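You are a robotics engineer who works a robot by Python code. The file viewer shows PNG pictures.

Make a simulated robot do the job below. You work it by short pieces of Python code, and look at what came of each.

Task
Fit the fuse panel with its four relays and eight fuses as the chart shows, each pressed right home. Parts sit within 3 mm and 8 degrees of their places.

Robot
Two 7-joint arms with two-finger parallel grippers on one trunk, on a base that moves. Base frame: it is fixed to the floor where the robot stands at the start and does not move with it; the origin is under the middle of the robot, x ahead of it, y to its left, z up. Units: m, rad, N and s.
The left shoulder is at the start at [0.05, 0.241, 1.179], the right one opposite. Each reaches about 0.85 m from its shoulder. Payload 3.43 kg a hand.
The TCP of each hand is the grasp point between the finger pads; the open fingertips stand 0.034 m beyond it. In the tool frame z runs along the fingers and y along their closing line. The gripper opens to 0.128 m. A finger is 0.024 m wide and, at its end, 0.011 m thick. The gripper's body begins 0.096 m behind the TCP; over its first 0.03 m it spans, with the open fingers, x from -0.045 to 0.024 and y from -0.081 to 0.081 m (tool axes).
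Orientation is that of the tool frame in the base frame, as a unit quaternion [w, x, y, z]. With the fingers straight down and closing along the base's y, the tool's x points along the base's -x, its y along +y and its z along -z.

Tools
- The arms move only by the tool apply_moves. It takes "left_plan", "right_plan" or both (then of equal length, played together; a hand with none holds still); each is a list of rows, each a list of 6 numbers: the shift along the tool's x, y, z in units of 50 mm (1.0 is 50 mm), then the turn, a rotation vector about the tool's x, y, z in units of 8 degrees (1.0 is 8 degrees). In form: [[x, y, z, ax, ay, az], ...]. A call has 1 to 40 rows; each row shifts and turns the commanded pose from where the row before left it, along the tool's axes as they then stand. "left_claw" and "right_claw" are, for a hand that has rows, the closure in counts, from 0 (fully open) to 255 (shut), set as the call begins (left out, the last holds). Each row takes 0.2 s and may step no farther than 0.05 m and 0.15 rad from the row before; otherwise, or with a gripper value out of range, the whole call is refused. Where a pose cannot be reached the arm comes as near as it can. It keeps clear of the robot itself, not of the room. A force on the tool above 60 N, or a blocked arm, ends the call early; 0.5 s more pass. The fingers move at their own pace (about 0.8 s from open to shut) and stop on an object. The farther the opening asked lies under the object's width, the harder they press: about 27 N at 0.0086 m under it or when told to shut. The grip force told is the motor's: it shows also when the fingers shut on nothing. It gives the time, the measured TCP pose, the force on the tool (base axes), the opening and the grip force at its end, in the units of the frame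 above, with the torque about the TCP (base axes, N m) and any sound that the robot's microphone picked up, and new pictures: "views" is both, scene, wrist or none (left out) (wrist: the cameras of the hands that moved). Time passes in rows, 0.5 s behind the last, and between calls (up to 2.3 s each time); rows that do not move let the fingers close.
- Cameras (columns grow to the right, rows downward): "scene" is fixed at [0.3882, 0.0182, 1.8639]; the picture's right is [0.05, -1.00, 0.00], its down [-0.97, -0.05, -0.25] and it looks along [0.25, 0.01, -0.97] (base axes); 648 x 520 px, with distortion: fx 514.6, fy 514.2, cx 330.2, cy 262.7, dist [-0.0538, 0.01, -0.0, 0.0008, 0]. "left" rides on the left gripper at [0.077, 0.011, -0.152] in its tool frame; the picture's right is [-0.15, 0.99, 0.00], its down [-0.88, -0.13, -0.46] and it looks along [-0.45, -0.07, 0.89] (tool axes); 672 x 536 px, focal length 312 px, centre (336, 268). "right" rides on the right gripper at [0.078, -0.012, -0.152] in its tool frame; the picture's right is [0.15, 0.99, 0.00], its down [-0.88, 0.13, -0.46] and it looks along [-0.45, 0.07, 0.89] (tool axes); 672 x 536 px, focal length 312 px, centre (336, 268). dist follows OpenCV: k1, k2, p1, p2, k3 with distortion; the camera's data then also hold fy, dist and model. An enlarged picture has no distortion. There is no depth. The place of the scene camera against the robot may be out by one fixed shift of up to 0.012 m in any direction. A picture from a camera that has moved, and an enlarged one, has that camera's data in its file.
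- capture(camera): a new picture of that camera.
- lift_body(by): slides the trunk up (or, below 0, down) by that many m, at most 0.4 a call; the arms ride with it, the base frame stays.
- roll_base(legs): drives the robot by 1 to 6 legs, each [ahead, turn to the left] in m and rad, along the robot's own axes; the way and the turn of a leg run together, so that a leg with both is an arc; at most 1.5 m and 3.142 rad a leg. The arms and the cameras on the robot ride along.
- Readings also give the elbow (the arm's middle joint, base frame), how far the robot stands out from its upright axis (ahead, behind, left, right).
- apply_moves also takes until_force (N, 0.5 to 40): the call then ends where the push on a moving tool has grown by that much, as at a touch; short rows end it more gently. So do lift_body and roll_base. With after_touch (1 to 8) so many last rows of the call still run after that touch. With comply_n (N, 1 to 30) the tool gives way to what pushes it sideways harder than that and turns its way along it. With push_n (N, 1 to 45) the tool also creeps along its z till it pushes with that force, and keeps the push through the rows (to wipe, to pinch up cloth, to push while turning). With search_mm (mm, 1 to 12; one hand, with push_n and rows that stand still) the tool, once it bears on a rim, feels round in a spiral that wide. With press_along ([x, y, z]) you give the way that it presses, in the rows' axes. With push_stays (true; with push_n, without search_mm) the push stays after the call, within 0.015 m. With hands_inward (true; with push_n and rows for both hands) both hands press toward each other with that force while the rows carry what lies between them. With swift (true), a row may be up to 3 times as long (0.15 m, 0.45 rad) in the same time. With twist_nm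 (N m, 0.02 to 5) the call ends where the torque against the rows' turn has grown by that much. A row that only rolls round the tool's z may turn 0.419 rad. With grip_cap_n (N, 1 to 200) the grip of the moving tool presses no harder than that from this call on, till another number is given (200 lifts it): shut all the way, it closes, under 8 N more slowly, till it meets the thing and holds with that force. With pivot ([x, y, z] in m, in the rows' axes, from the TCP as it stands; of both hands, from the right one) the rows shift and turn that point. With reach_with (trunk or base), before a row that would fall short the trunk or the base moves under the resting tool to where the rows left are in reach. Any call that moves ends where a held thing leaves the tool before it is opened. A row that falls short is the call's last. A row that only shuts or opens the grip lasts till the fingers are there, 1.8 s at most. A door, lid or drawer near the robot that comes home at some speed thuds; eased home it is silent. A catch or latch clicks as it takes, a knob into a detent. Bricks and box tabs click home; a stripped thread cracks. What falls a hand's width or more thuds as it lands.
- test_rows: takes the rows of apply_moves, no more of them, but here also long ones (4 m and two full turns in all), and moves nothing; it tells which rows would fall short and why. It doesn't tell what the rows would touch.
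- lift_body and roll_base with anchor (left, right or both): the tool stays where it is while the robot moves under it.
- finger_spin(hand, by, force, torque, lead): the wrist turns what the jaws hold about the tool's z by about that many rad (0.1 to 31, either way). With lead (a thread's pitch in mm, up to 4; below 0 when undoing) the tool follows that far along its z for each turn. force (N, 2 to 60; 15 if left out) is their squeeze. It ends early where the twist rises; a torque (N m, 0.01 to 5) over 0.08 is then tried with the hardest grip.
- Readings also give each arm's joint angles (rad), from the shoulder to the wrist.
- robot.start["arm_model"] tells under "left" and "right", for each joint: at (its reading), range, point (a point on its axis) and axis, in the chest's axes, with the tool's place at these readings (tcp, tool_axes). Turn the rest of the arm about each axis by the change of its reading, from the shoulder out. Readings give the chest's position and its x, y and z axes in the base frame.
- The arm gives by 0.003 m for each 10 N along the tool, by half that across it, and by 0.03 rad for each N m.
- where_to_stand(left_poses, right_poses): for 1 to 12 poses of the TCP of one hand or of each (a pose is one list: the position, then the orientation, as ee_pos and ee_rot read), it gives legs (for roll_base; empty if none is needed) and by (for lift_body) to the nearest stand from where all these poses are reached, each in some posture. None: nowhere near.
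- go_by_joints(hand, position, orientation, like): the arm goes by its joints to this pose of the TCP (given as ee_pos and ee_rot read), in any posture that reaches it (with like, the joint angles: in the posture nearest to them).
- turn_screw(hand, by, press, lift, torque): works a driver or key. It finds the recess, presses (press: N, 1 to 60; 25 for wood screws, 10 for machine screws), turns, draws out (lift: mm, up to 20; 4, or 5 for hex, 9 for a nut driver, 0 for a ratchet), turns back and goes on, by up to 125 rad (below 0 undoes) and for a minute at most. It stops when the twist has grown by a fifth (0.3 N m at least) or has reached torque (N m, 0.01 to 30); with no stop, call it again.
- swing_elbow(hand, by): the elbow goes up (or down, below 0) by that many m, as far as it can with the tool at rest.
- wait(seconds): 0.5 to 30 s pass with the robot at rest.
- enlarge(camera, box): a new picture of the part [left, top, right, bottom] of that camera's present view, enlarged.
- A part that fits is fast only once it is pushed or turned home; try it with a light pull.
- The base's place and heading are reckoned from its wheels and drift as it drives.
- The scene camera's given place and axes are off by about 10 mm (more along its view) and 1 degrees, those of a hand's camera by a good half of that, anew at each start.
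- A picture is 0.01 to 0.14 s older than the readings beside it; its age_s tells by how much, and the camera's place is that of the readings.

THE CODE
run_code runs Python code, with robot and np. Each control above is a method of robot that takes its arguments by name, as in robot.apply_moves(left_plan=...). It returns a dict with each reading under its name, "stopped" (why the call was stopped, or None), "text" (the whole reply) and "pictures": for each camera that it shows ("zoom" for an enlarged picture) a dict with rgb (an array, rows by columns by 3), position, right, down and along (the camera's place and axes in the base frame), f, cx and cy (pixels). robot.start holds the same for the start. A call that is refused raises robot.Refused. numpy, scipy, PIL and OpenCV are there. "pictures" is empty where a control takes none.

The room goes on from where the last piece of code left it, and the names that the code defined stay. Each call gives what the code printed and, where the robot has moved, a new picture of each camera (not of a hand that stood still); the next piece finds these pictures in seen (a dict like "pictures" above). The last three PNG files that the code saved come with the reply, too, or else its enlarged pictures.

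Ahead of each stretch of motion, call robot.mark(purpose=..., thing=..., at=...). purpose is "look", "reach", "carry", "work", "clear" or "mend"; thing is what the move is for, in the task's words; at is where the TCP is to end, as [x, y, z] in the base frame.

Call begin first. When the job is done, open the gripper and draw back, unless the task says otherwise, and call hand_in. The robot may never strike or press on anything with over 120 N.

Request:
begin()

```text
The code runs in /workdir/runs/start0.
time: 0.0
left_ee_pos: [0.3317, 0.1708, 1.1672]
left_ee_rot: [0.0, 0.0, 1.0, 0.0]
left_contact_force: [0.2, 0.0, 1.0]
left_moment: [0.01, 0.0, -0.01]
left_opening: 0.128
left_gripper_force: 0.0
left_joint angles: [2.269, 0.78, -1.602, 1.988, 2.22, -1.777, 1.272]
left_elbow: [0.2287, 0.445, 1.3281]
right_ee_pos: [0.3919, -0.2007, 1.1201]
right_ee_rot: [0.0, 0.0, 1.0, -0.001]
right_contact_force: [0.4, -0.8, 1.0]
right_moment: [0.0, 0.0, 0.0]
right_opening: 0.1277
right_gripper_force: 0.1
right_joint angles: [1.799, 0.798, -1.257, 1.899, -1.243, 1.96, -1.948]
right_elbow: [0.2707, -0.4501, 1.2375]
trunk travel left (down, up): [-0.35, 0.051]
robot x, y, heading: [0.0006, -0.0008, -0.0]
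stands out: [0.437, 0.28, 0.504, 0.517]
chest position: [0.0006, -0.001, 1.1796]
chest axes: [[1.0, 0.0, 0.0], [0.0, 1.0, 0.0], [0.0, 0.0, 1.0]]
at 0 s; pictures: scene, right, left
```

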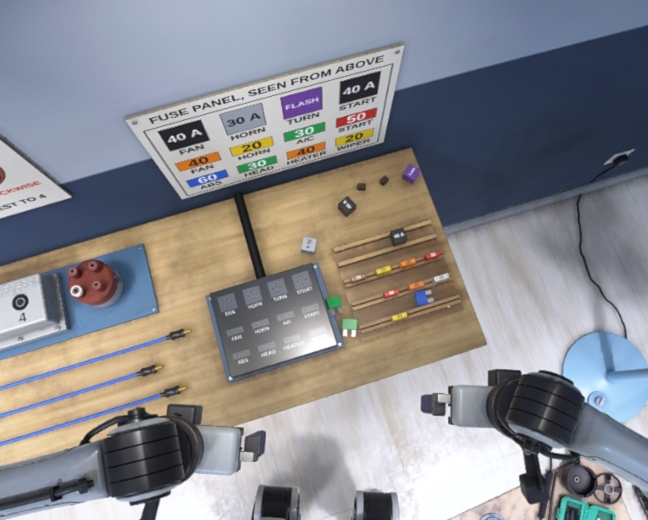

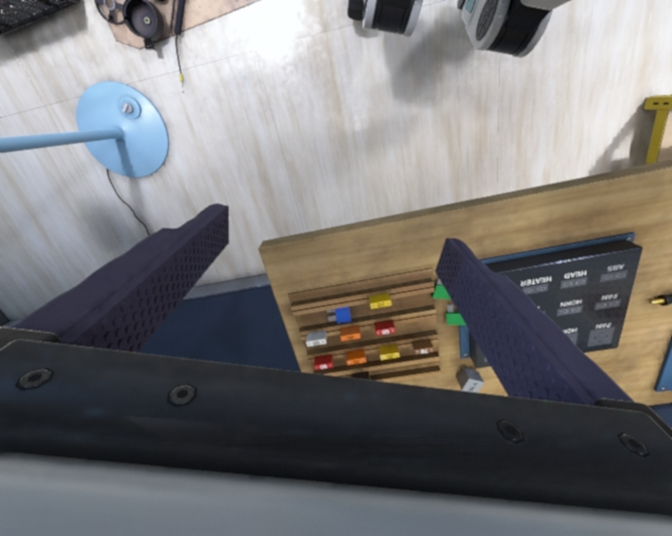

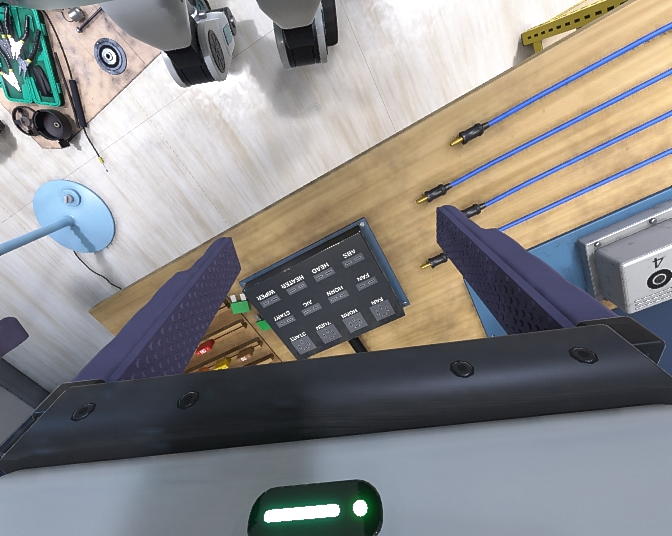

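```python
from PIL import Image
import cv2, json
print(robot.start.keys())
print(robot.start['pictures']['scene'].keys())
for k,p in robot.start['pictures'].items():
    print(k,{a:b for a,b in p.items() if a!='rgb'})
def save(p,name):
    Image.fromarray(p['rgb']).save(name)
Z={}
r=robot.enlarge(camera='scene',box=[120,30,420,210]); Z['chart']=r['pictures']['zoom']; save(Z['chart'],'chart.png')
print({a:b for a,b in Z['chart'].items() if a!='rgb'}, Z['chart']['rgb'].shape)
r=robot.enlarge(camera='scene',box=[195,245,360,390]); Z['panel']=r['pictures']['zoom']; save(Z['panel'],'panel.png')
r=robot.enlarge(camera='scene',box=[290,150,480,350]); Z['parts']=r['pictures']['zoom']; save(Z['parts'],'parts.png')
print(robot.start['arm_model'])
```

```text
dict_keys(['stopped', 'text', 'time', 'left_ee_pos', 'left_ee_rot', 'left_contact_force', 'left_moment', 'left_opening', 'left_gripper_force', 'left_joint angles', 'left_elbow', 'right_ee_pos', 'right_ee_rot', 'right_contact_force', 'right_moment', 'right_opening', 'right_gripper_force', 'right_joint angles', 'right_elbow', 'trunk travel left (down, up)', 'robot x, y, heading', 'stands out', 'chest position', 'chest axes', 'pictures', 'arm_model'])
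dict_keys(['position', 'right', 'down', 'along', 'f', 'cx', 'cy', 'fy', 'dist', 'model', 'age_s', 'rgb'])
scene {'position': array([0.3882, 0.0182, 1.8639]), 'right': array([ 0.0513, -0.9987,  0.    ]), 'down': array([-0.9669, -0.0496, -0.2504]), 'along': array([ 0.2501,  0.0128, -0.9681]), 'f': 514.6, 'cx': 330.2, 'cy': 262.7, 'fy': 514.2, 'dist': array([-0.0538,  0.01  , -0.    ,  0.0008,  0.    ]), 'model': 'radial', 'age_s': 0.033}
right {'position': array([ 0.315 , -0.2112,  1.2728]), 'right': array([-1.451e-01,  9.894e-01,  7.000e-04]), 'down': array([0.8806, 0.1288, 0.4561]), 'along': array([ 0.4512,  0.0668, -0.89  ]), 'f': 312.5, 'cx': 336.0, 'cy': 268.0, 'age_s': 0.032}
left {'position': array([0.2536, 0.1819, 1.3184]), 'right': array([ 0.1441,  0.9895, -0.0023]), 'down': array([ 0.8812, -0.1273,  0.4554]), 'along': array([ 0.4503, -0.0677, -0.8902]), 'f': 312.5, 'cx': 336.0, 'cy': 268.0, 'age_s': 0.035}
{'position': array([0.3882, 0.0182, 1.8639]), 'right': array([ 0.0513, -0.9987,  0.    ]), 'down': array([-0.9669, -0.0496, -0.2504]), 'along': array([ 0.2501,  0.0128, -0.9681]), 'f': 1091.6, 'cx': 455.3, 'cy': 567.9, 'age_s': 0.033} (520, 648, 3)
{'left': {'at': [2.26945, 0.77999, -1.60256, 1.98845, 2.22041, -1.77605, 1.27165], 'range': [[-1.15192, 2.96706], [-0.40143, 2.56563], [-2.56563, 2.56563], [0.03491, 2.51327], [-2.86234, 2.86234], [-2.00713, 2.00713], [-3.00197, 3.00197]], 'point': [[0.05, 0.1767, 0.0], [0.05, 0.2411, 0.0], [0.1006, 0.3066, 0.0425], [0.2299, 0.445, 0.1503], [0.2722, 0.3623, 0.1819], [0.3313, 0.1716, 0.2238], [0.3313, 0.1715, 0.1688]], 'axis': [[0.0, -1.0, 0.0], [-0.6432, 0.0, 0.7657], [-0.5444, -0.7033, -0.4572], [0.6257, 0.0226, -0.7797], [-0.2898, 0.9348, -0.2055], [-0.9552, -0.296, 0.0007], [0.0001, 0.0019, 1.0]], 'slides': [False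, False, False, False, False, False, False], 'tcp': [0.3313, 0.1712, -0.0122], 'tool_axes': [[-1.0, -0.0014, 0.0001], [-0.0014, 1.0, -0.0019], [-0.0001, -0.0019, -1.0]]}, 'right': {'at': [1.79996, 0.79692, -1.25664, 1.89839, -1.24337, 1.96053, -1.94866], 'range': [[-1.15192, 2.96706], [-0.40143, 2.56563], [-2.56563, 2.56563], [0.03491, 2.51327], [-2.86234, 2.86234], [-2.00713, 2.00713], [-3.00197, 3.00197]], 'point': [[0.05, -0.1768, 0.0], [0.05, -0.2412, 0.0], [0.1133, -0.3077, 0.0148], [0.2728, -0.4496, 0.0583], [0.3223, -0.3763, 0.1008], [0.3921, -0.201, 0.1783], [0.392, -0.201, 0.1233]], 'axis': [[0.0, -1.0, 0.0], [0.2272, 0.0, -0.9739], [0.6806, -0.7152, 0.1588], [-0.4313, -0.216, 0.876], [0.3417, 0.8595, 0.3802], [-0.9293, 0.3693, 0.0005], [-0.0004, 0.0005, -1.0]], 'slides': [False, False, False, False, False, False, False], 'tcp': [0.392, -0.2009, -0.0577], 'tool_axes': [[-1.0, 0.0004, 0.0004], [0.0004, 1.0, 0.0005], [-0.0004, 0.0005, -1.0]]}}
at 0 s; pictures: chart.png, panel.png, parts.png
```

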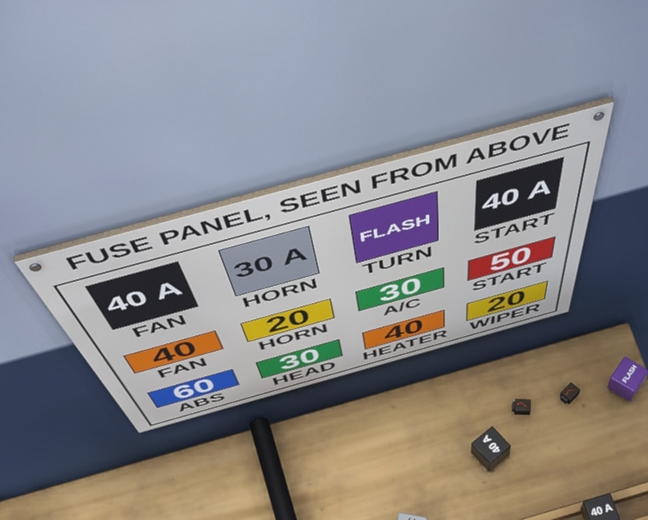

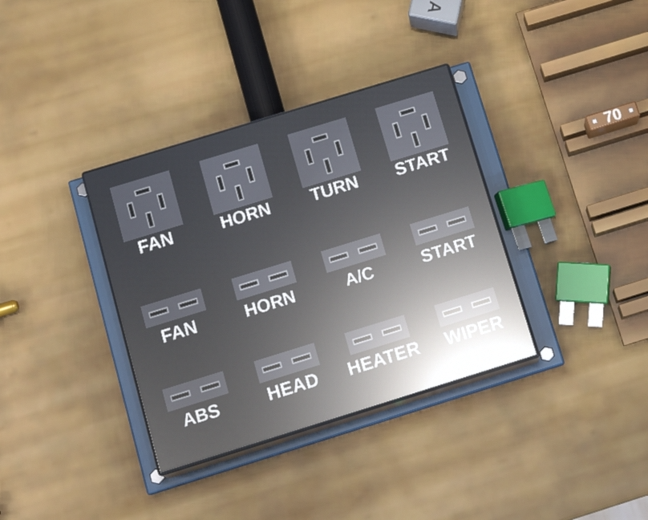

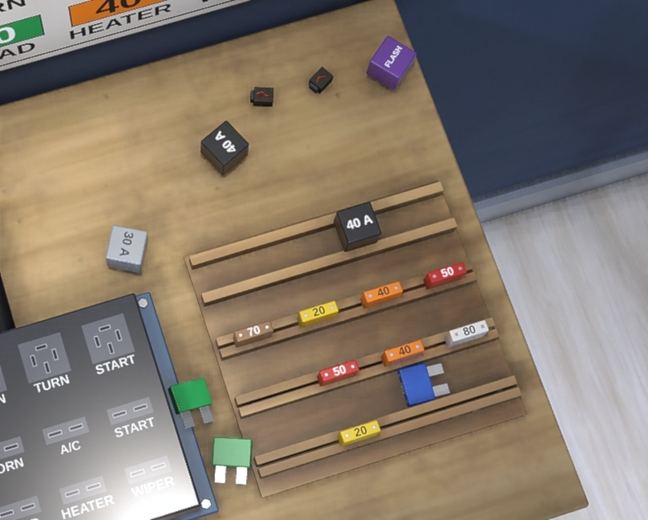

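```python
def zoom(cam,box,name):
    r=robot.enlarge(camera=cam,box=box); p=r['pictures']['zoom']; Z[name]=p; save(p,name+'.png'); return p
zoom('scene',[310,270,400,350],'z1')
zoom('scene',[375,255,470,335],'z2')
zoom('scene',[325,155,435,255],'z3')
```

```text
at 0 s; pictures: z1.png, z2.png, z3.png
```

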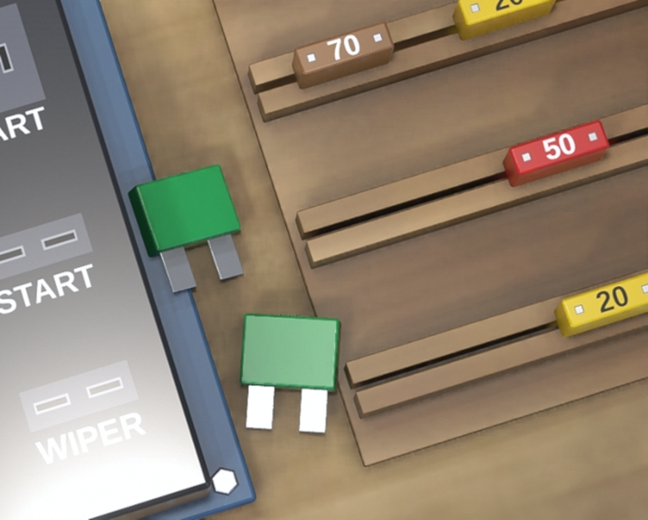

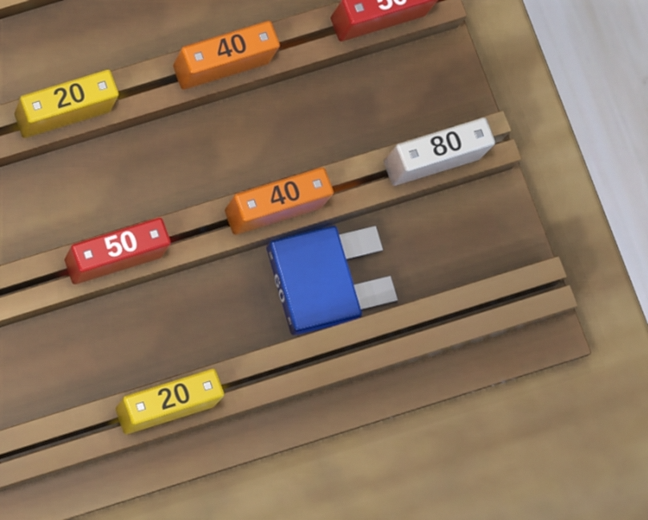

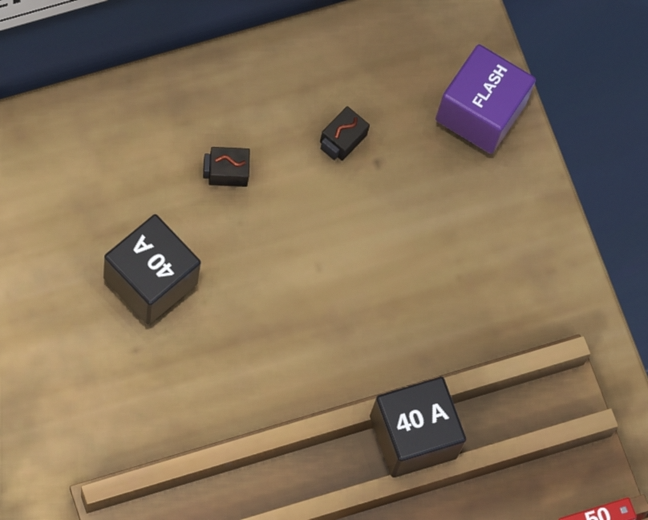

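```python
zoom('right',[280,260,490,410],'z4')
zoom('left',[190,210,420,390],'z5')
zoom('scene',[195,245,345,385],'z6')
```

```text
at 0 s; pictures: z4.png, z5.png, z6.png
```

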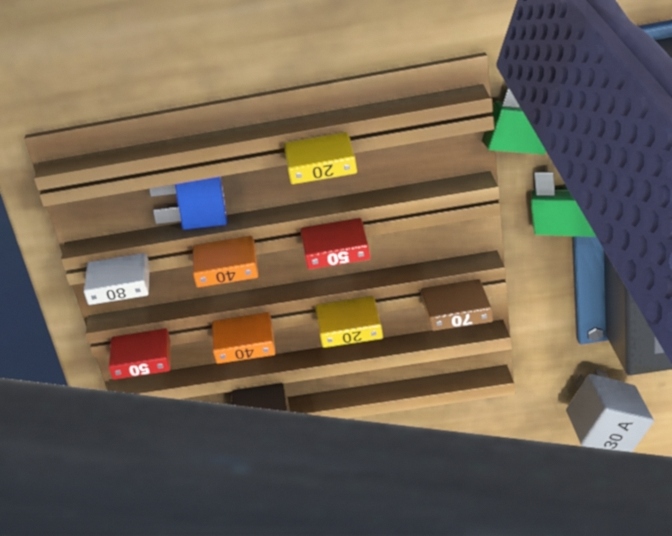

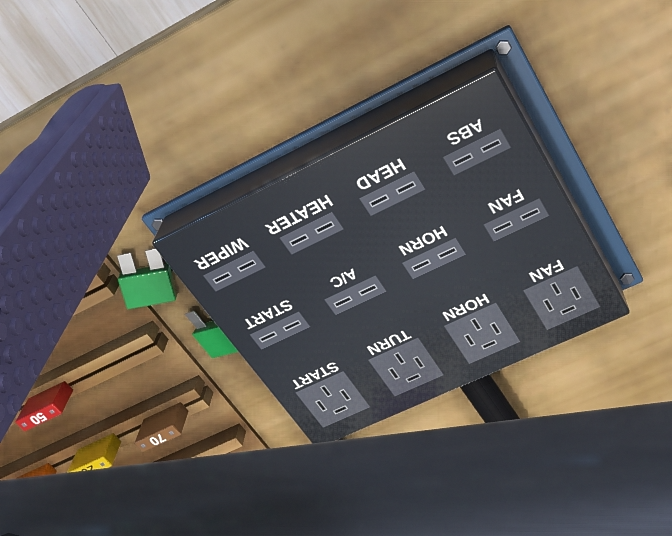

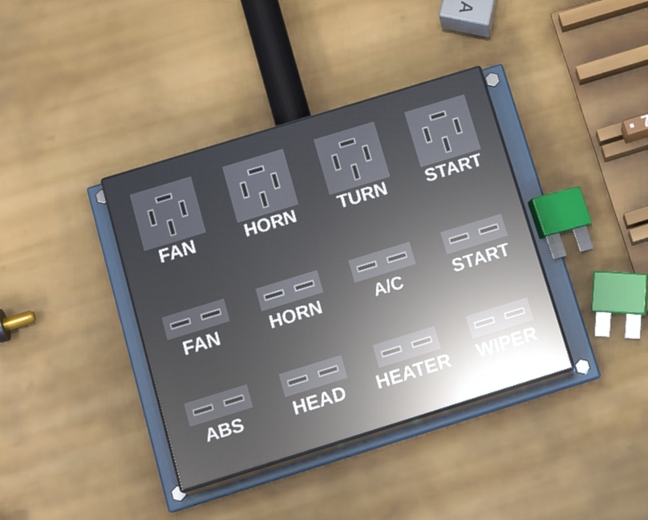

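```python
from scipy.spatial.transform import Rotation as Rot
from scipy.optimize import least_squares
np.set_printoptions(precision=4,suppress=True,linewidth=150)
def ray(p,u,v):
    d=p['along']+p['right']*(u-p['cx'])/p['f']+p['down']*(v-p['cy'])/p['f']
    return np.array(p['position']),d/np.linalg.norm(d)
def tri(obs):
    A=np.zeros((3,3));b=np.zeros(3);rs=[]
    for p,u,v in obs:
        o,d=ray(p,u,v);M=np.eye(3)-np.outer(d,d);A+=M;b+=M@o;rs.append((o,M))
    X=np.linalg.solve(A,b)
    return X,[np.linalg.norm(M@(X-o)) for o,M in rs]
def onz(p,u,v,z):
    o,d=ray(p,u,v);return o+d*(z-o[2])/d[2]
def proj(p,X):
    X=np.atleast_2d(X)-p['position'];z=X@p['along']
    return np.stack([p['cx']+p['f']*(X@p['right'])/z,p['cy']+p['f']*(X@p['down'])/z],-1)
for n,a,b in [('FAN',(168,212),(562,297)),('START',(443,131),(333,399)),('ABS',(218,406),(477,152)),('WIPER',(500,319),(232,271))]:
    print(n,tri([(Z['z6'],*a),(Z['z5'],*b)]))
for n,a,b in [('20',(172,396),(322,171)),('50',(119,244),(337,257)),('40',(283,193),(226,275)),('80',(444,144),(117,293)),('20b',(69,95),(350,336))]:
    print(n,tri([(Z['z2'],*a),(Z['z4'],*b)]))
print('rack corner',tri([(Z['z2'],589,354),(Z['z4'],26,135)]),tri([(Z['z1'],366,465),(Z['z4'],486,55)]))
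zoom('right',[470,225,660,400],'z7')
zoom('right',[390,260,490,345],'z8')
zoom('left',[205,275,295,350],'z9')
```

```text
FAN (array([0.5468, 0.2164, 0.9084]), [np.float64(0.004024727782215822), np.float64(0.00402472778221581)])
START (array([0.5949, 0.08  , 0.9134]), [np.float64(0.00292497056936547), np.float64(0.0029249705693654275)])
ABS (array([0.4498, 0.1807, 0.917 ]), [np.float64(0.0036445029638632366), np.float64(0.0036445029638632687)])
WIPER (array([0.4992, 0.0453, 0.9185]), [np.float64(0.0029215225738580043), np.float64(0.002921522573858025)])
20 (array([ 0.543 , -0.1089,  0.9075]), [np.float64(0.0068696902664346525), np.float64(0.006869690266434679)])
50 (array([ 0.5866, -0.0926,  0.9095]), [np.float64(0.007029781822680532), np.float64(0.007029781822680508)])
40 (array([ 0.6033, -0.1406,  0.9111]), [np.float64(0.0070616192228619345), np.float64(0.00706161922286202)])
80 (array([ 0.6193, -0.1881,  0.9135]), [np.float64(0.0074167058834643095), np.float64(0.007416705883464365)])
20b (array([ 0.6301, -0.0769,  0.9115]), [np.float64(0.007114641085698651), np.float64(0.007114641085698654)])
rack corner (array([ 0.5654, -0.2393,  0.8754]), [np.float64(0.007081659738489959), np.float64(0.0070816597384899295)]) (array([ 0.4958, -0.04  ,  0.869 ]), [np.float64(0.005281493597113152), np.float64(0.005281493597113215)])
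at 0 s; pictures: z7.png, z8.png, z9.png
```

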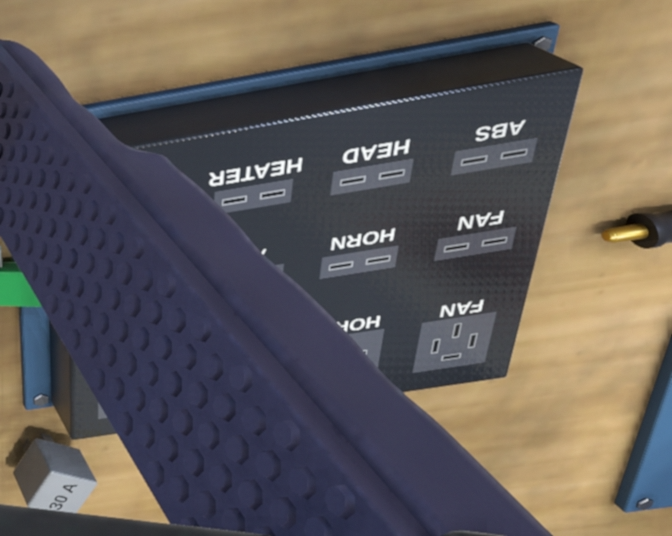

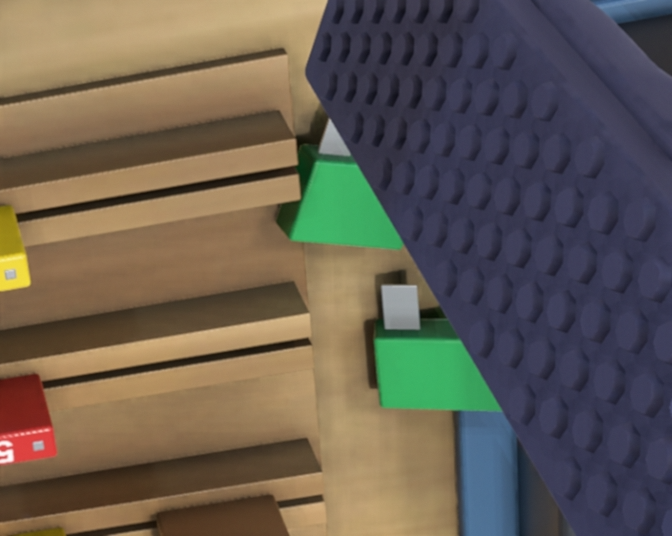

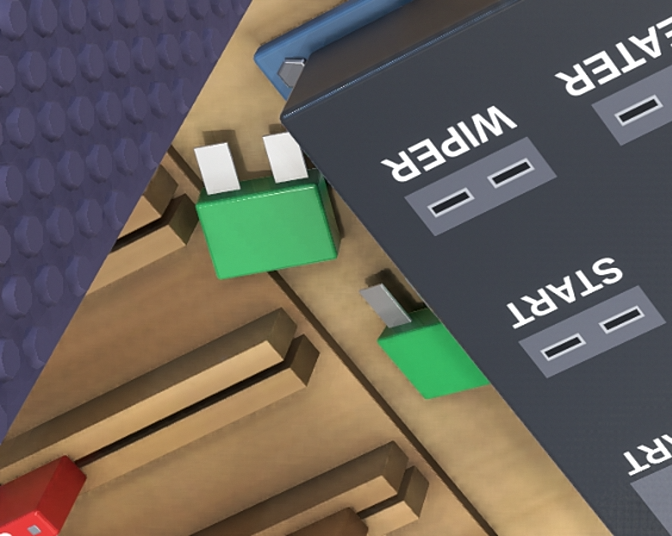

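```python
zoom('right',[60,185,260,365],'f1')
zoom('right',[420,220,640,420],'f2')
zoom('scene',[400,275,454,318],'blue0')
```

```text
at 0 s; pictures: f1.png, f2.png, blue0.png
```

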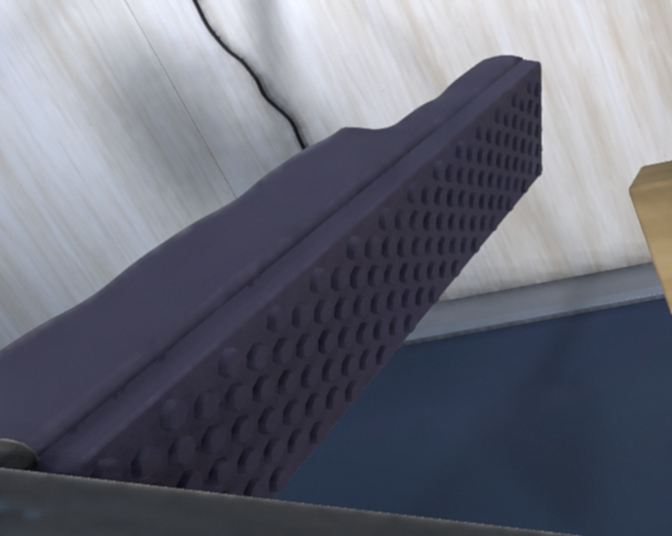

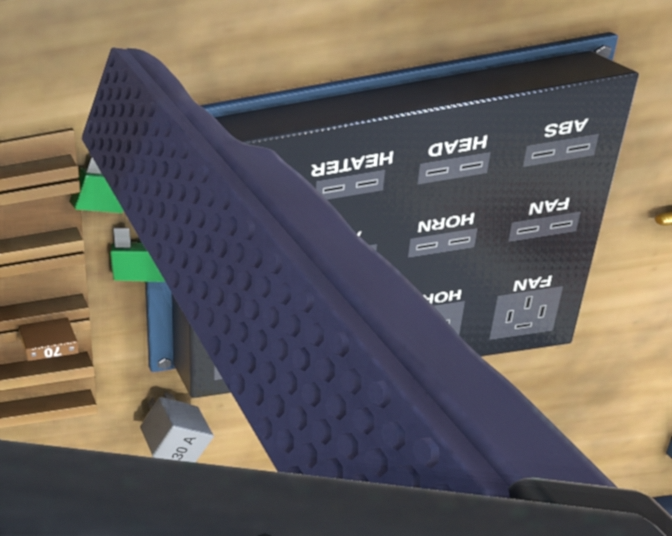

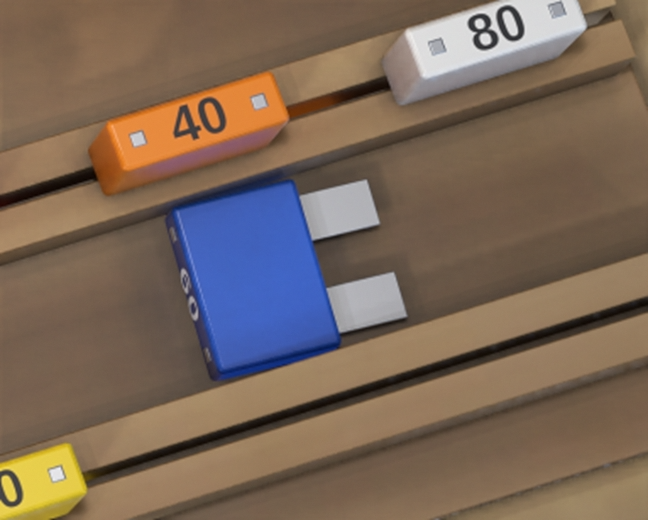

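```python
zoom('scene',[410,355,620,520],'hand_r')
zoom('left',[0,280,110,400],'hand_r2')
zoom('scene',[318,288,372,342],'green0')
```

```text
at 0 s; pictures: hand_r.png, hand_r2.png, green0.png
```

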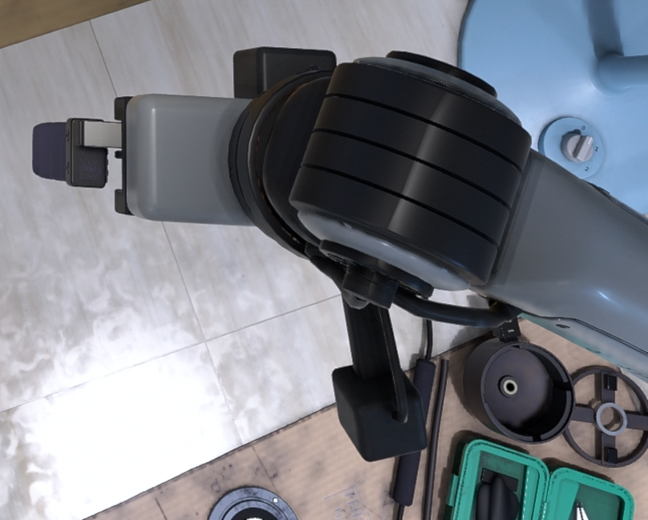

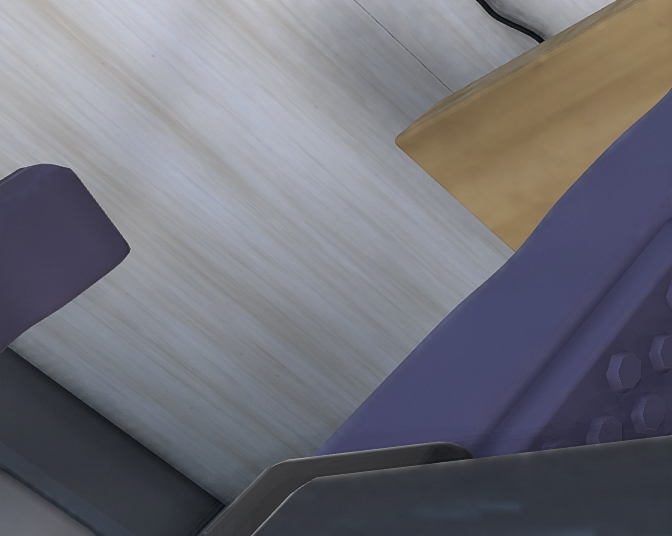

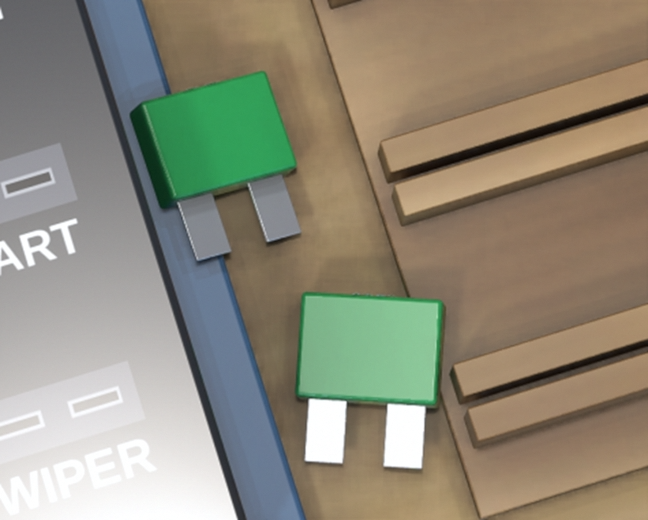

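```python
def plane_warp(p,O,U,V,ext,res):
    # ext=(u0,u1,v0,v1) m ; res m/px ; image: u right, v up
    us=np.arange(ext[0],ext[1],res)+res/2; vs=np.arange(ext[3],ext[2],-res)-res/2
    uu,vv=np.meshgrid(us,vs)
    X=O+uu[...,None]*U+vv[...,None]*V
    q=proj(p,X.reshape(-1,3)).reshape(uu.shape+(2,)).astype(np.float32)
    return cv2.remap(p['rgb'],q[...,0]-PXO,q[...,1]-PXO,cv2.INTER_CUBIC),us,vs
PXO=0.0
th=np.radians(19.4); U=np.array([np.sin(th),-np.cos(th),0]); V=np.array([np.cos(th),np.sin(th),0]); W=np.array([0,0,1.])
O=np.array([0.523,0.13,0.913])
im,us,vs=plane_warp(Z['z6'],O,U,V,(-0.12,0.12,-0.1,0.1),0.00025)
Image.fromarray(im).save('a.png')
im2,us,vs=plane_warp(Z['z5'],O,U,V,(-0.12,0.12,-0.1,0.1),0.00025)
Image.fromarray(im2).save('b.png')
for k in ['z1','z2','z4','z5','z6','z7','z8','f1','f2']: print(k,Z[k]['f'],Z[k]['cx'],Z[k]['cy'],Z[k]['along'])
zoom('left',[285,270,400,362],'z10')
```

```text
z1 3333.3 162.9 -47.6 [ 0.2501  0.0128 -0.9681]
z2 3322.6 -274.2 50.0 [ 0.2501  0.0128 -0.9681]
z4 999.9 179.2 53.6 [ 0.4512  0.0668 -0.89  ]
z5 913.0 426.6 174.5 [ 0.4503 -0.0677 -0.8902]
z6 1895.2 547.5 65.5 [ 0.2501  0.0128 -0.9681]
z7 957.1 -357.1 131.7 [ 0.4512  0.0668 -0.89  ]
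z8 1970.5 -319.8 50.4 [ 0.4512  0.0668 -0.89  ]
f1 930.5 860.1 247.2 [ 0.4512  0.0668 -0.89  ]
f2 837.5 -183.9 128.6 [ 0.4512  0.0668 -0.89  ]
at 0 s; pictures: a.png, b.png, z10.png
```

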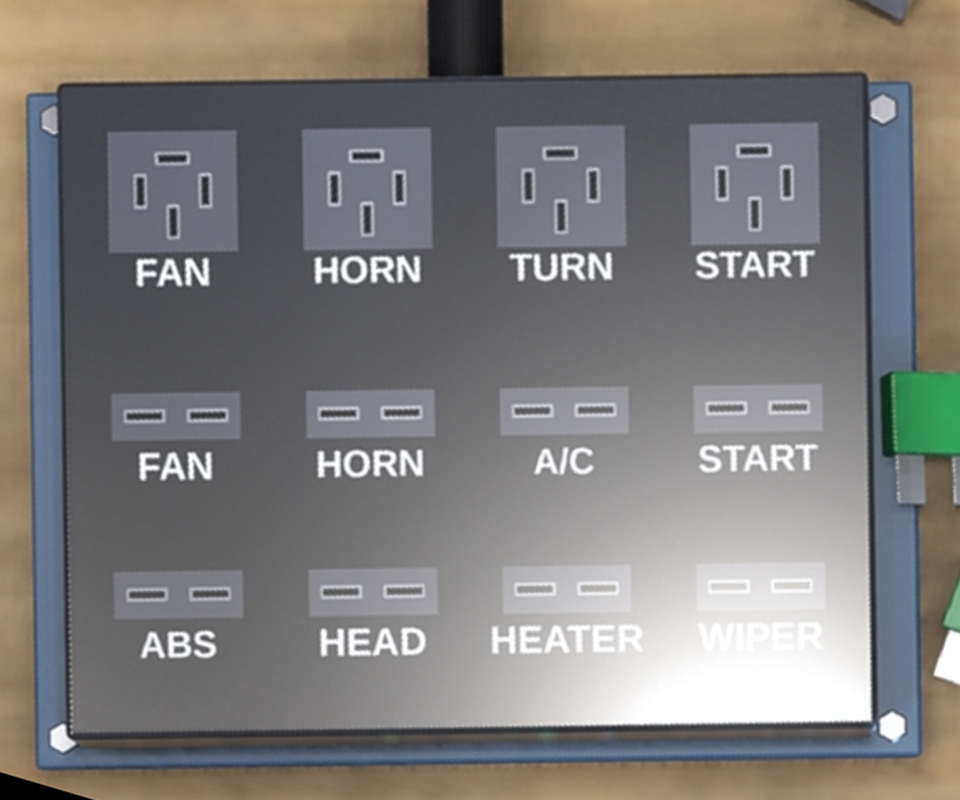

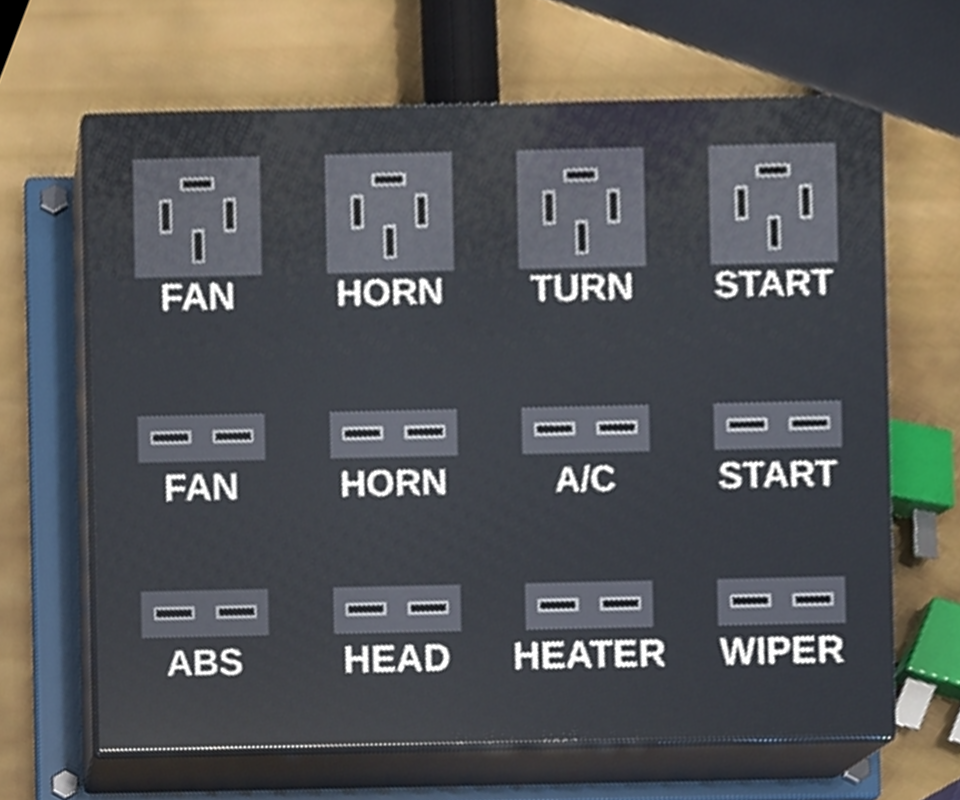

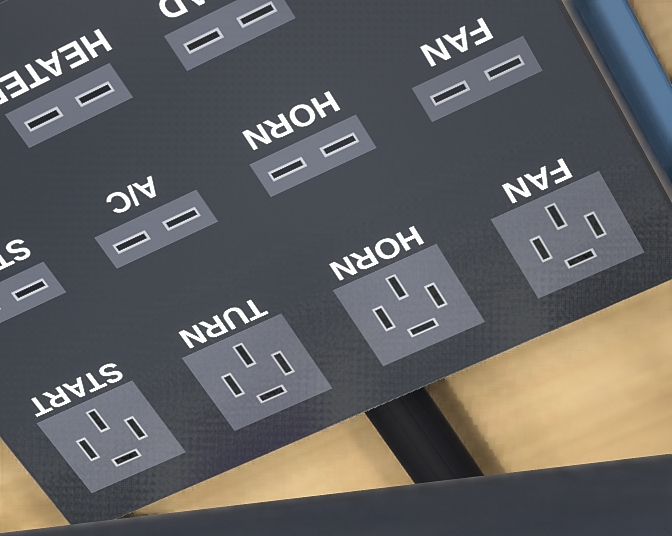

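```python
PXO=0.5
def q2R(q): return Rot.from_quat([q[1],q[2],q[3],q[0]]).as_matrix()
def R2q(R):
    q=Rot.from_matrix(R).as_quat(); return np.array([q[3],q[0],q[1],q[2]])
state=dict(robot.start)
def tcp(h,s=None):
    s=s or state
    return np.array(s[h+'_ee_pos'],float),q2R(s[h+'_ee_rot'])
print(repr(state['right_ee_pos']),repr(state['right_ee_rot']),state['right_opening'])
def to_tool(p,h,s=None):
    P,R=tcp(h,s); q=dict(p)
    q['position']=R.T@(p['position']-P)
    for k in('right','down','along'): q[k]=R.T@p[k]
    return q
def onplane(p,u,v,X0,n):
    o,d=ray(p,u,v); return o+d*((np.array(X0)-o)@n)/(d@n)
t1=to_tool(Z['f1'],'right');t2=to_tool(Z['f2'],'right')
print(t1['position'],t1['right'],t1['down'],t1['along'])
ey=np.array([0,1.,0]);ex=np.array([1.,0,0])
for uv in [(541,63),(542,172),(400,348),(275,497),(300,278),(70,472)]: print(uv,onplane(t1,*uv,[0,-0.064,0],ey))
for uv in [(112,48),(83,140),(278,470),(300,290),(478,492)]: print(uv,onplane(t2,*uv,[0,0.064,0],ey))
print('side profile')
for uv in [(541,63),(520,57),(490,60),(440,95),(385,127),(345,128),(250,188),(100,290),(0,350)]: print(uv,onplane(t1,*uv,[0.012,0,0],ex))
zoom('right',[170,185,270,265],'f3');zoom('right',[410,220,510,300],'f4')
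```

```text
[0.3919, -0.2007, 1.1201] [0.0, 0.0, 1.0, -0.001] 0.1277
[ 0.0769 -0.0108 -0.1527] [ 0.1451  0.9894 -0.0027] [-0.8806  0.1279 -0.4564] [-0.4512  0.0686  0.8899]
(541, 63) [ 0.0182 -0.064   0.0236]
(542, 172) [-0.0047 -0.064   0.0236]
(400, 348) [-0.004  -0.064  -0.0426]
(275, 497) [-0.0029 -0.064  -0.0739]
(300, 278) [ 0.0191 -0.064  -0.0635]
(70, 472) [ 0.0204 -0.064  -0.0965]
(112, 48) [0.0188 0.064  0.0193]
(83, 140) [-0.004   0.064   0.0186]
(278, 470) [-0.0051  0.064  -0.0738]
(300, 290) [ 0.0165  0.064  -0.0626]
(478, 492) [ 0.0176  0.064  -0.0957]
side profile
(541, 63) [ 0.012  -0.0696  0.0423]
(520, 57) [ 0.012  -0.0747  0.0443]
(490, 60) [ 0.012  -0.0794  0.0396]
(440, 95) [ 0.012  -0.0803  0.0155]
(385, 127) [ 0.012  -0.0823 -0.0028]
(345, 128) [ 0.012  -0.0876 -0.0055]
(250, 188) [ 0.012  -0.0887 -0.0308]
(100, 290) [ 0.012  -0.0888 -0.06  ]
(0, 350) [ 0.012  -0.0899 -0.0726]
at 0 s; pictures: f3.png, f4.png
```

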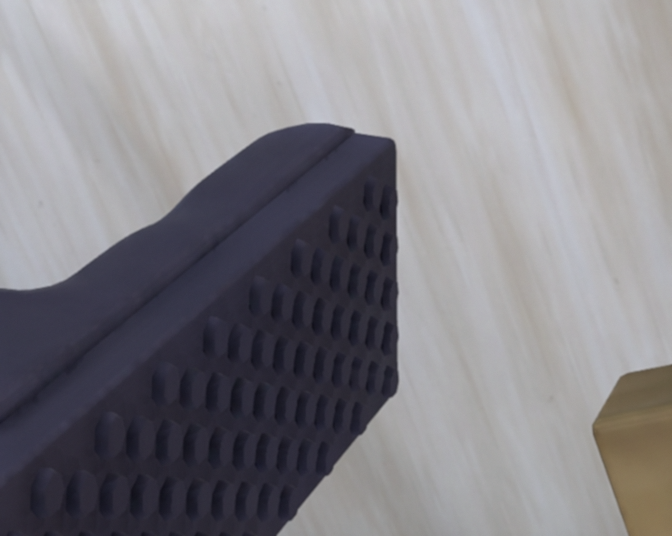

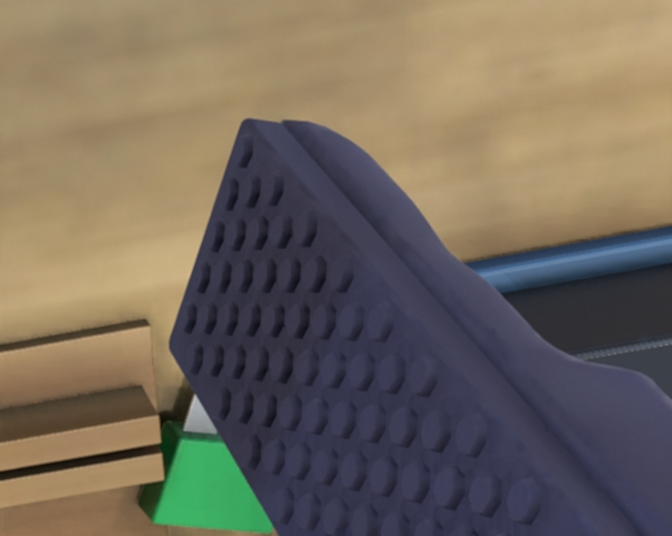

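```python
COLS=np.array([-0.072,-0.024,0.024,0.072]); ROWS=np.array([0.050,-0.006,-0.050])
SOCK={(r,c):np.array([COLS[c],ROWS[r],0.]) for r in range(3) for c in range(4)}
RES=0.0001
def make_tpl(relay):
    ss=4;res=RES/ss
    hu,hv=(0.0175,0.0158) if relay else (0.0175,0.0072)
    us=np.arange(-hu,hu-1e-9,res)+res/2; vs=np.arange(hv,-hv+1e-9,-res)-res/2
    uu,vv=np.meshgrid(us,vs); im=np.full(uu.shape,65.,np.float32)
    box=lambda cu,cv,a,b:(abs(uu-cu)<a/2)&(abs(vv-cv)<b/2)
    im[box(0,0,0.032,0.030 if relay else 0.0118)]=110
    sl=[(0,0.008,0.0073,0.002),(-0.008,0,0.002,0.0073),(0.008,0,0.002,0.0073),(0,-0.008,0.002,0.0073)] if relay else [(-0.0078,0,0.009,0.002),(0.0078,0,0.009,0.002)]
    for cu,cv,a,b in sl:
        im[box(cu,cv,a+0.0012,b+0.0012)]=200; im[box(cu,cv,a,b)]=25
    im=cv2.resize(im,(im.shape[1]//ss,im.shape[0]//ss),interpolation=cv2.INTER_AREA)
    return cv2.GaussianBlur(im,(0,0),2),hu,hv
TPL={0:make_tpl(True),1:make_tpl(False)};TPL[2]=TPL[1]
cal={k:np.zeros(6) for k in('scene','left','right')}
def corr(p,c=None):
    c=cal[p['cam']] if c is None else c
    R=np.stack([p['right'],p['down'],p['along']],1)
    u_,s_,vt=np.linalg.svd(R);R=u_@vt
    R2=R@Rot.from_rotvec(c[3:]).as_matrix()
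    q=dict(p);q['position']=p['position']+R@c[:3];q['right'],q['down'],q['along']=R2.T
    return q
def pframe(pp):
    th=pp[3];return np.array(pp[:3]),np.array([np.sin(th),-np.cos(th),0]),np.array([np.cos(th),np.sin(th),0])
def detect(q,pp,search=0.008,thr=0.75,keys=None):
    O,U,V=pframe(pp);out={}
    H,Wd=q['rgb'].shape[:2]
    for k,s in SOCK.items():
        if keys is not None and k not in keys: continue
        t,hu,hv=TPL[k[0]];C=O+s[0]*U+s[1]*V
        if (C-q['position'])@q['along']<0.03: continue
        c=proj(q,C)[0]
        if not(0<c[0]<Wd and 0<c[1]<H): continue
        im,us,vs=plane_warp(q,C,U,V,(-hu-search,hu+search-1e-9,-hv-search+1e-9,hv+search),RES)
        g=im.astype(np.float32).mean(2)
        m=cv2.matchTemplate(g,t,cv2.TM_CCOEFF_NORMED)
        i,j=np.unravel_index(m.argmax(),m.shape)
        if m[i,j]<thr or i in(0,m.shape[0]-1) or j in(0,m.shape[1]-1): continue
        sub=lambda a,b,c:0.5*(a-c)/(a-2*b+c)
        du=(j+sub(*m[i,j-1:j+2]))*RES-search; dv=search-(i+sub(*m[i-1:i+2,j]))*RES
        X=C+du*U+dv*V
        cs=proj(q,[X+a*hu*U+b*hv*V for a in(-1,1) for b in(-1,1)])
        if cs.min()<0 or cs[:,0].max()>Wd or cs[:,1].max()>H: continue
        out[k]=(proj(q,X)[0],float(m[i,j]),du,dv)
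    return out
for k in Z:
    pos=Z[k]['position']; Z[k]['cam']='scene' if pos[2]>1.6 else ('left' if pos[1]>0 else 'right')
pp=np.array([0.523,0.13,0.913,np.radians(20.2)])
D0={}
for k in ['z6','z5','z7','z10']:
    D0[k]=detect(corr(Z[k]),pp,search=0.016,thr=0.6)
    print(k);[print('  ',a,b[0],round(b[1],2),round(b[2]*1e3,2),round(b[3]*1e3,2)) for a,b in D0[k].items()]
```

```text
z6
   (0, 0) [167.7161 213.0955] 0.91 -3.86 3.05
   (0, 1) [260.0031 185.2603] 0.92 -3.34 3.02
   (0, 2) [351.5426 157.6649] 0.91 -2.86 2.99
   (0, 3) [442.3128 130.2761] 0.92 -2.43 2.97
   (1, 0) [195.7255 319.0786] 0.91 -3.83 2.75
   (1, 1) [289.2623 290.3867] 0.9 -3.28 2.75
   (1, 2) [381.9689 261.9577] 0.89 -2.8 2.75
   (1, 3) [473.8621 233.7791] 0.9 -2.38 2.74
   (2, 0) [218.496 405.245] 0.92 -3.81 2.13
   (2, 1) [313.0383 375.8544] 0.85 -3.24 2.15
   (2, 2) [406.711  346.7474] 0.66 -2.75 2.15
   (2, 3) [499.5097 317.9541] 0.63 -2.35 2.14
z5
   (0, 0) [561.9357 299.1904] 0.88 2.01 -2.6
   (0, 1) [482.5488 334.2997] 0.88 1.94 -2.11
   (0, 2) [406.3382 367.9838] 0.88 1.96 -1.64
   (0, 3) [333.1501 400.3697] 0.88 2.06 -1.14
   (1, 0) [516.2995 220.6855] 0.88 2.28 -1.91
   (1, 1) [434.1302 259.1362] 0.88 2.27 -1.48
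   (1, 2) [355.4789 295.9338] 0.88 2.3 -1.05
   (1, 3) [280.0498 331.2177] 0.86 2.43 -0.62
   (2, 0) [476.8336 152.8222] 0.89 2.51 -1.87
   (2, 1) [392.4128 194.2393] 0.9 2.5 -1.48
   (2, 2) [311.7186 233.8243] 0.89 2.54 -1.09
   (2, 3) [234.4311 271.7426] 0.9 2.7 -0.7
z7
   (0, 0) [453.9934 343.7279] 0.73 2.86 8.3
   (1, 0) [475.3144 244.5248] 0.74 3.26 6.4
   (1, 1) [359.3386 262.9388] 0.76 5.06 6.15
   (2, 0) [493.9645 157.2634] 0.8 3.62 4.62
   (2, 1) [372.172  177.6027] 0.79 5.37 4.41
   (2, 2) [253.4688 197.4293] 0.78 6.94 4.21
z10
   (0, 0) [568.0507 236.9762] 0.9 1.99 -2.58
   (0, 1) [409.7455 306.9993] 0.91 1.93 -2.09
   (0, 2) [257.8035 374.1966] 0.9 1.94 -1.6
   (0, 3) [111.8367 438.7592] 0.9 2.05 -1.11
   (1, 0) [477.0468  80.4439] 0.88 2.27 -1.89
   (1, 1) [313.2429 157.0832] 0.89 2.24 -1.46
   (1, 2) [156.3683 230.4887] 0.89 2.29 -1.03
at 0 s; pictures: none, as the robot has not moved
```

```python
SIG={'scene':np.r_[[0.008,0.008,0.012],[np.radians(0.8)]*3],'left':np.r_[[0.004]*3,[np.radians(0.5)]*3],'right':np.r_[[0.004]*3,[np.radians(0.5)]*3]}
pts0={'20':[('z2',172,396),('z4',322,171)],'50':[('z2',119,244),('z4',337,257),('z5',41,417)],'40':[('z2',283,193),('z4',226,275)],'80':[('z2',444,144),('z4',117,293)],
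 '20b':[('z2',69,95),('z4',350,336)],'40b':[('z2',230,45),('z4',244,352)],'70':[('z1',343,47),('z4',461,318),('z5',157,440)],
 'rc1':[('z2',589,354),('z4',26,135)],'rc2':[('z1',366,465),('z4',486,55)],'bolt':[('z6',492,79),('z7',41,400)],'bolt2':[('z6',179,494),('z5',503,47)],'bolt3':[('z6',582,367),('z9',292,70)]}
names=list(pts0)
X0=np.array([tri([(Z[k],u,v) for k,u,v in pts0[n]])[0] for n in names])
def unpack(x):
    c={'scene':x[0:6],'left':x[6:12],'right':x[12:18]};return c,x[18:22],x[22:25],x[25:].reshape(-1,3)
def res0(x):
    c,pp,g,X=unpack(x);O,U,V=pframe(pp);r=[]
    rows=[g[1],g[2],-0.05]
    for k,d in D0.items():
        q=corr(Z[k],c[Z[k]['cam']])
        for (a,b),o in d.items():
            r+=list((proj(q,O+U*(b-1.5)*g[0]+V*rows[a])[0]-o[0])/0.3)
    for n,x_ in zip(names,X):
        for k,u,v in pts0[n]:
            r+=list((proj(corr(Z[k],c[Z[k]['cam']]),x_)[0]-[u,v])/1.5)
    for k in c: r+=list(c[k]/SIG[k])
    r.append((g[0]-0.048)/0.0005)
    return np.array(r)
s=least_squares(res0,np.r_[np.zeros(18),pp,0.048,0.05,-0.006,X0.ravel()],x_scale=0.01)
c,pp,g,X=unpack(s.x);print(s.cost,c,pp,np.degrees(pp[3]),g,sep='\n')
for n,x in zip(names,X):print(n,x)
cov=np.linalg.inv(s.jac.T@s.jac);print(np.sqrt(np.diag(cov))[:25])
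cal.update(c)
p=zoom('scene',[150,100,520,420],'over');p['cam']='scene'
O,U,V=pframe(pp)
im,us,vs=plane_warp(corr(p),np.r_[O[:2],0.872],U,V,(-0.2,0.45,-0.2,0.35),0.0006)
im=np.ascontiguousarray(im)
for u in np.arange(-0.2,0.45,0.05):
    x=int((u+0.2)/0.0006);cv2.line(im,(x,0),(x,im.shape[0]),(255,255,0),1);cv2.putText(im,'%.2f'%u,(x+2,12),0,0.4,(255,255,255))
for v in np.arange(-0.2,0.35,0.05):
    y=int((0.35-v)/0.0006);cv2.line(im,(0,y),(im.shape[1],y),(255,255,0),1);cv2.putText(im,'%.2f'%v,(2,y-2),0,0.4,(255,255,255))
Image.fromarray(im).save('map.png')
```

```text
9.631181729457678
{'scene': array([ 0.0036, -0.0019, -0.0011, -0.001 ,  0.0066, -0.0025]), 'left': array([-0.0055,  0.0018, -0.0034,  0.    ,  0.0064,  0.0067]), 'right': array([ 0.0062, -0.0008,  0.0042,  0.0052, -0.0077, -0.0045])}
[0.5252 0.1237 0.911  0.3542]
20.292275534270697
[ 0.0486  0.0511 -0.0053]
20 [ 0.5393 -0.1134  0.9132]
50 [ 0.5834 -0.0971  0.9124]
40 [ 0.6008 -0.1446  0.913 ]
80 [ 0.618  -0.1917  0.9136]
20b [ 0.6272 -0.0813  0.9127]
40b [ 0.645  -0.1285  0.9125]
70 [ 0.6093 -0.0337  0.9134]
rc1 [ 0.5642 -0.2431  0.8766]
rc2 [ 0.4918 -0.0468  0.8785]
bolt [0.6341 0.0502 0.8822]
bolt2 [0.4097 0.195  0.8835]
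bolt3 [ 0.4834 -0.0058  0.8829]
[0.0044 0.0057 0.0049 0.0064 0.0043 0.0052 0.0031 0.0029 0.0028 0.0019 0.0033 0.0048 0.0031 0.003  0.0029 0.0023 0.0029 0.0048 0.0034 0.0032 0.0043
 0.0053 0.0004 0.0008 0.0004]
at 0 s; pictures: over.png, map.png
```

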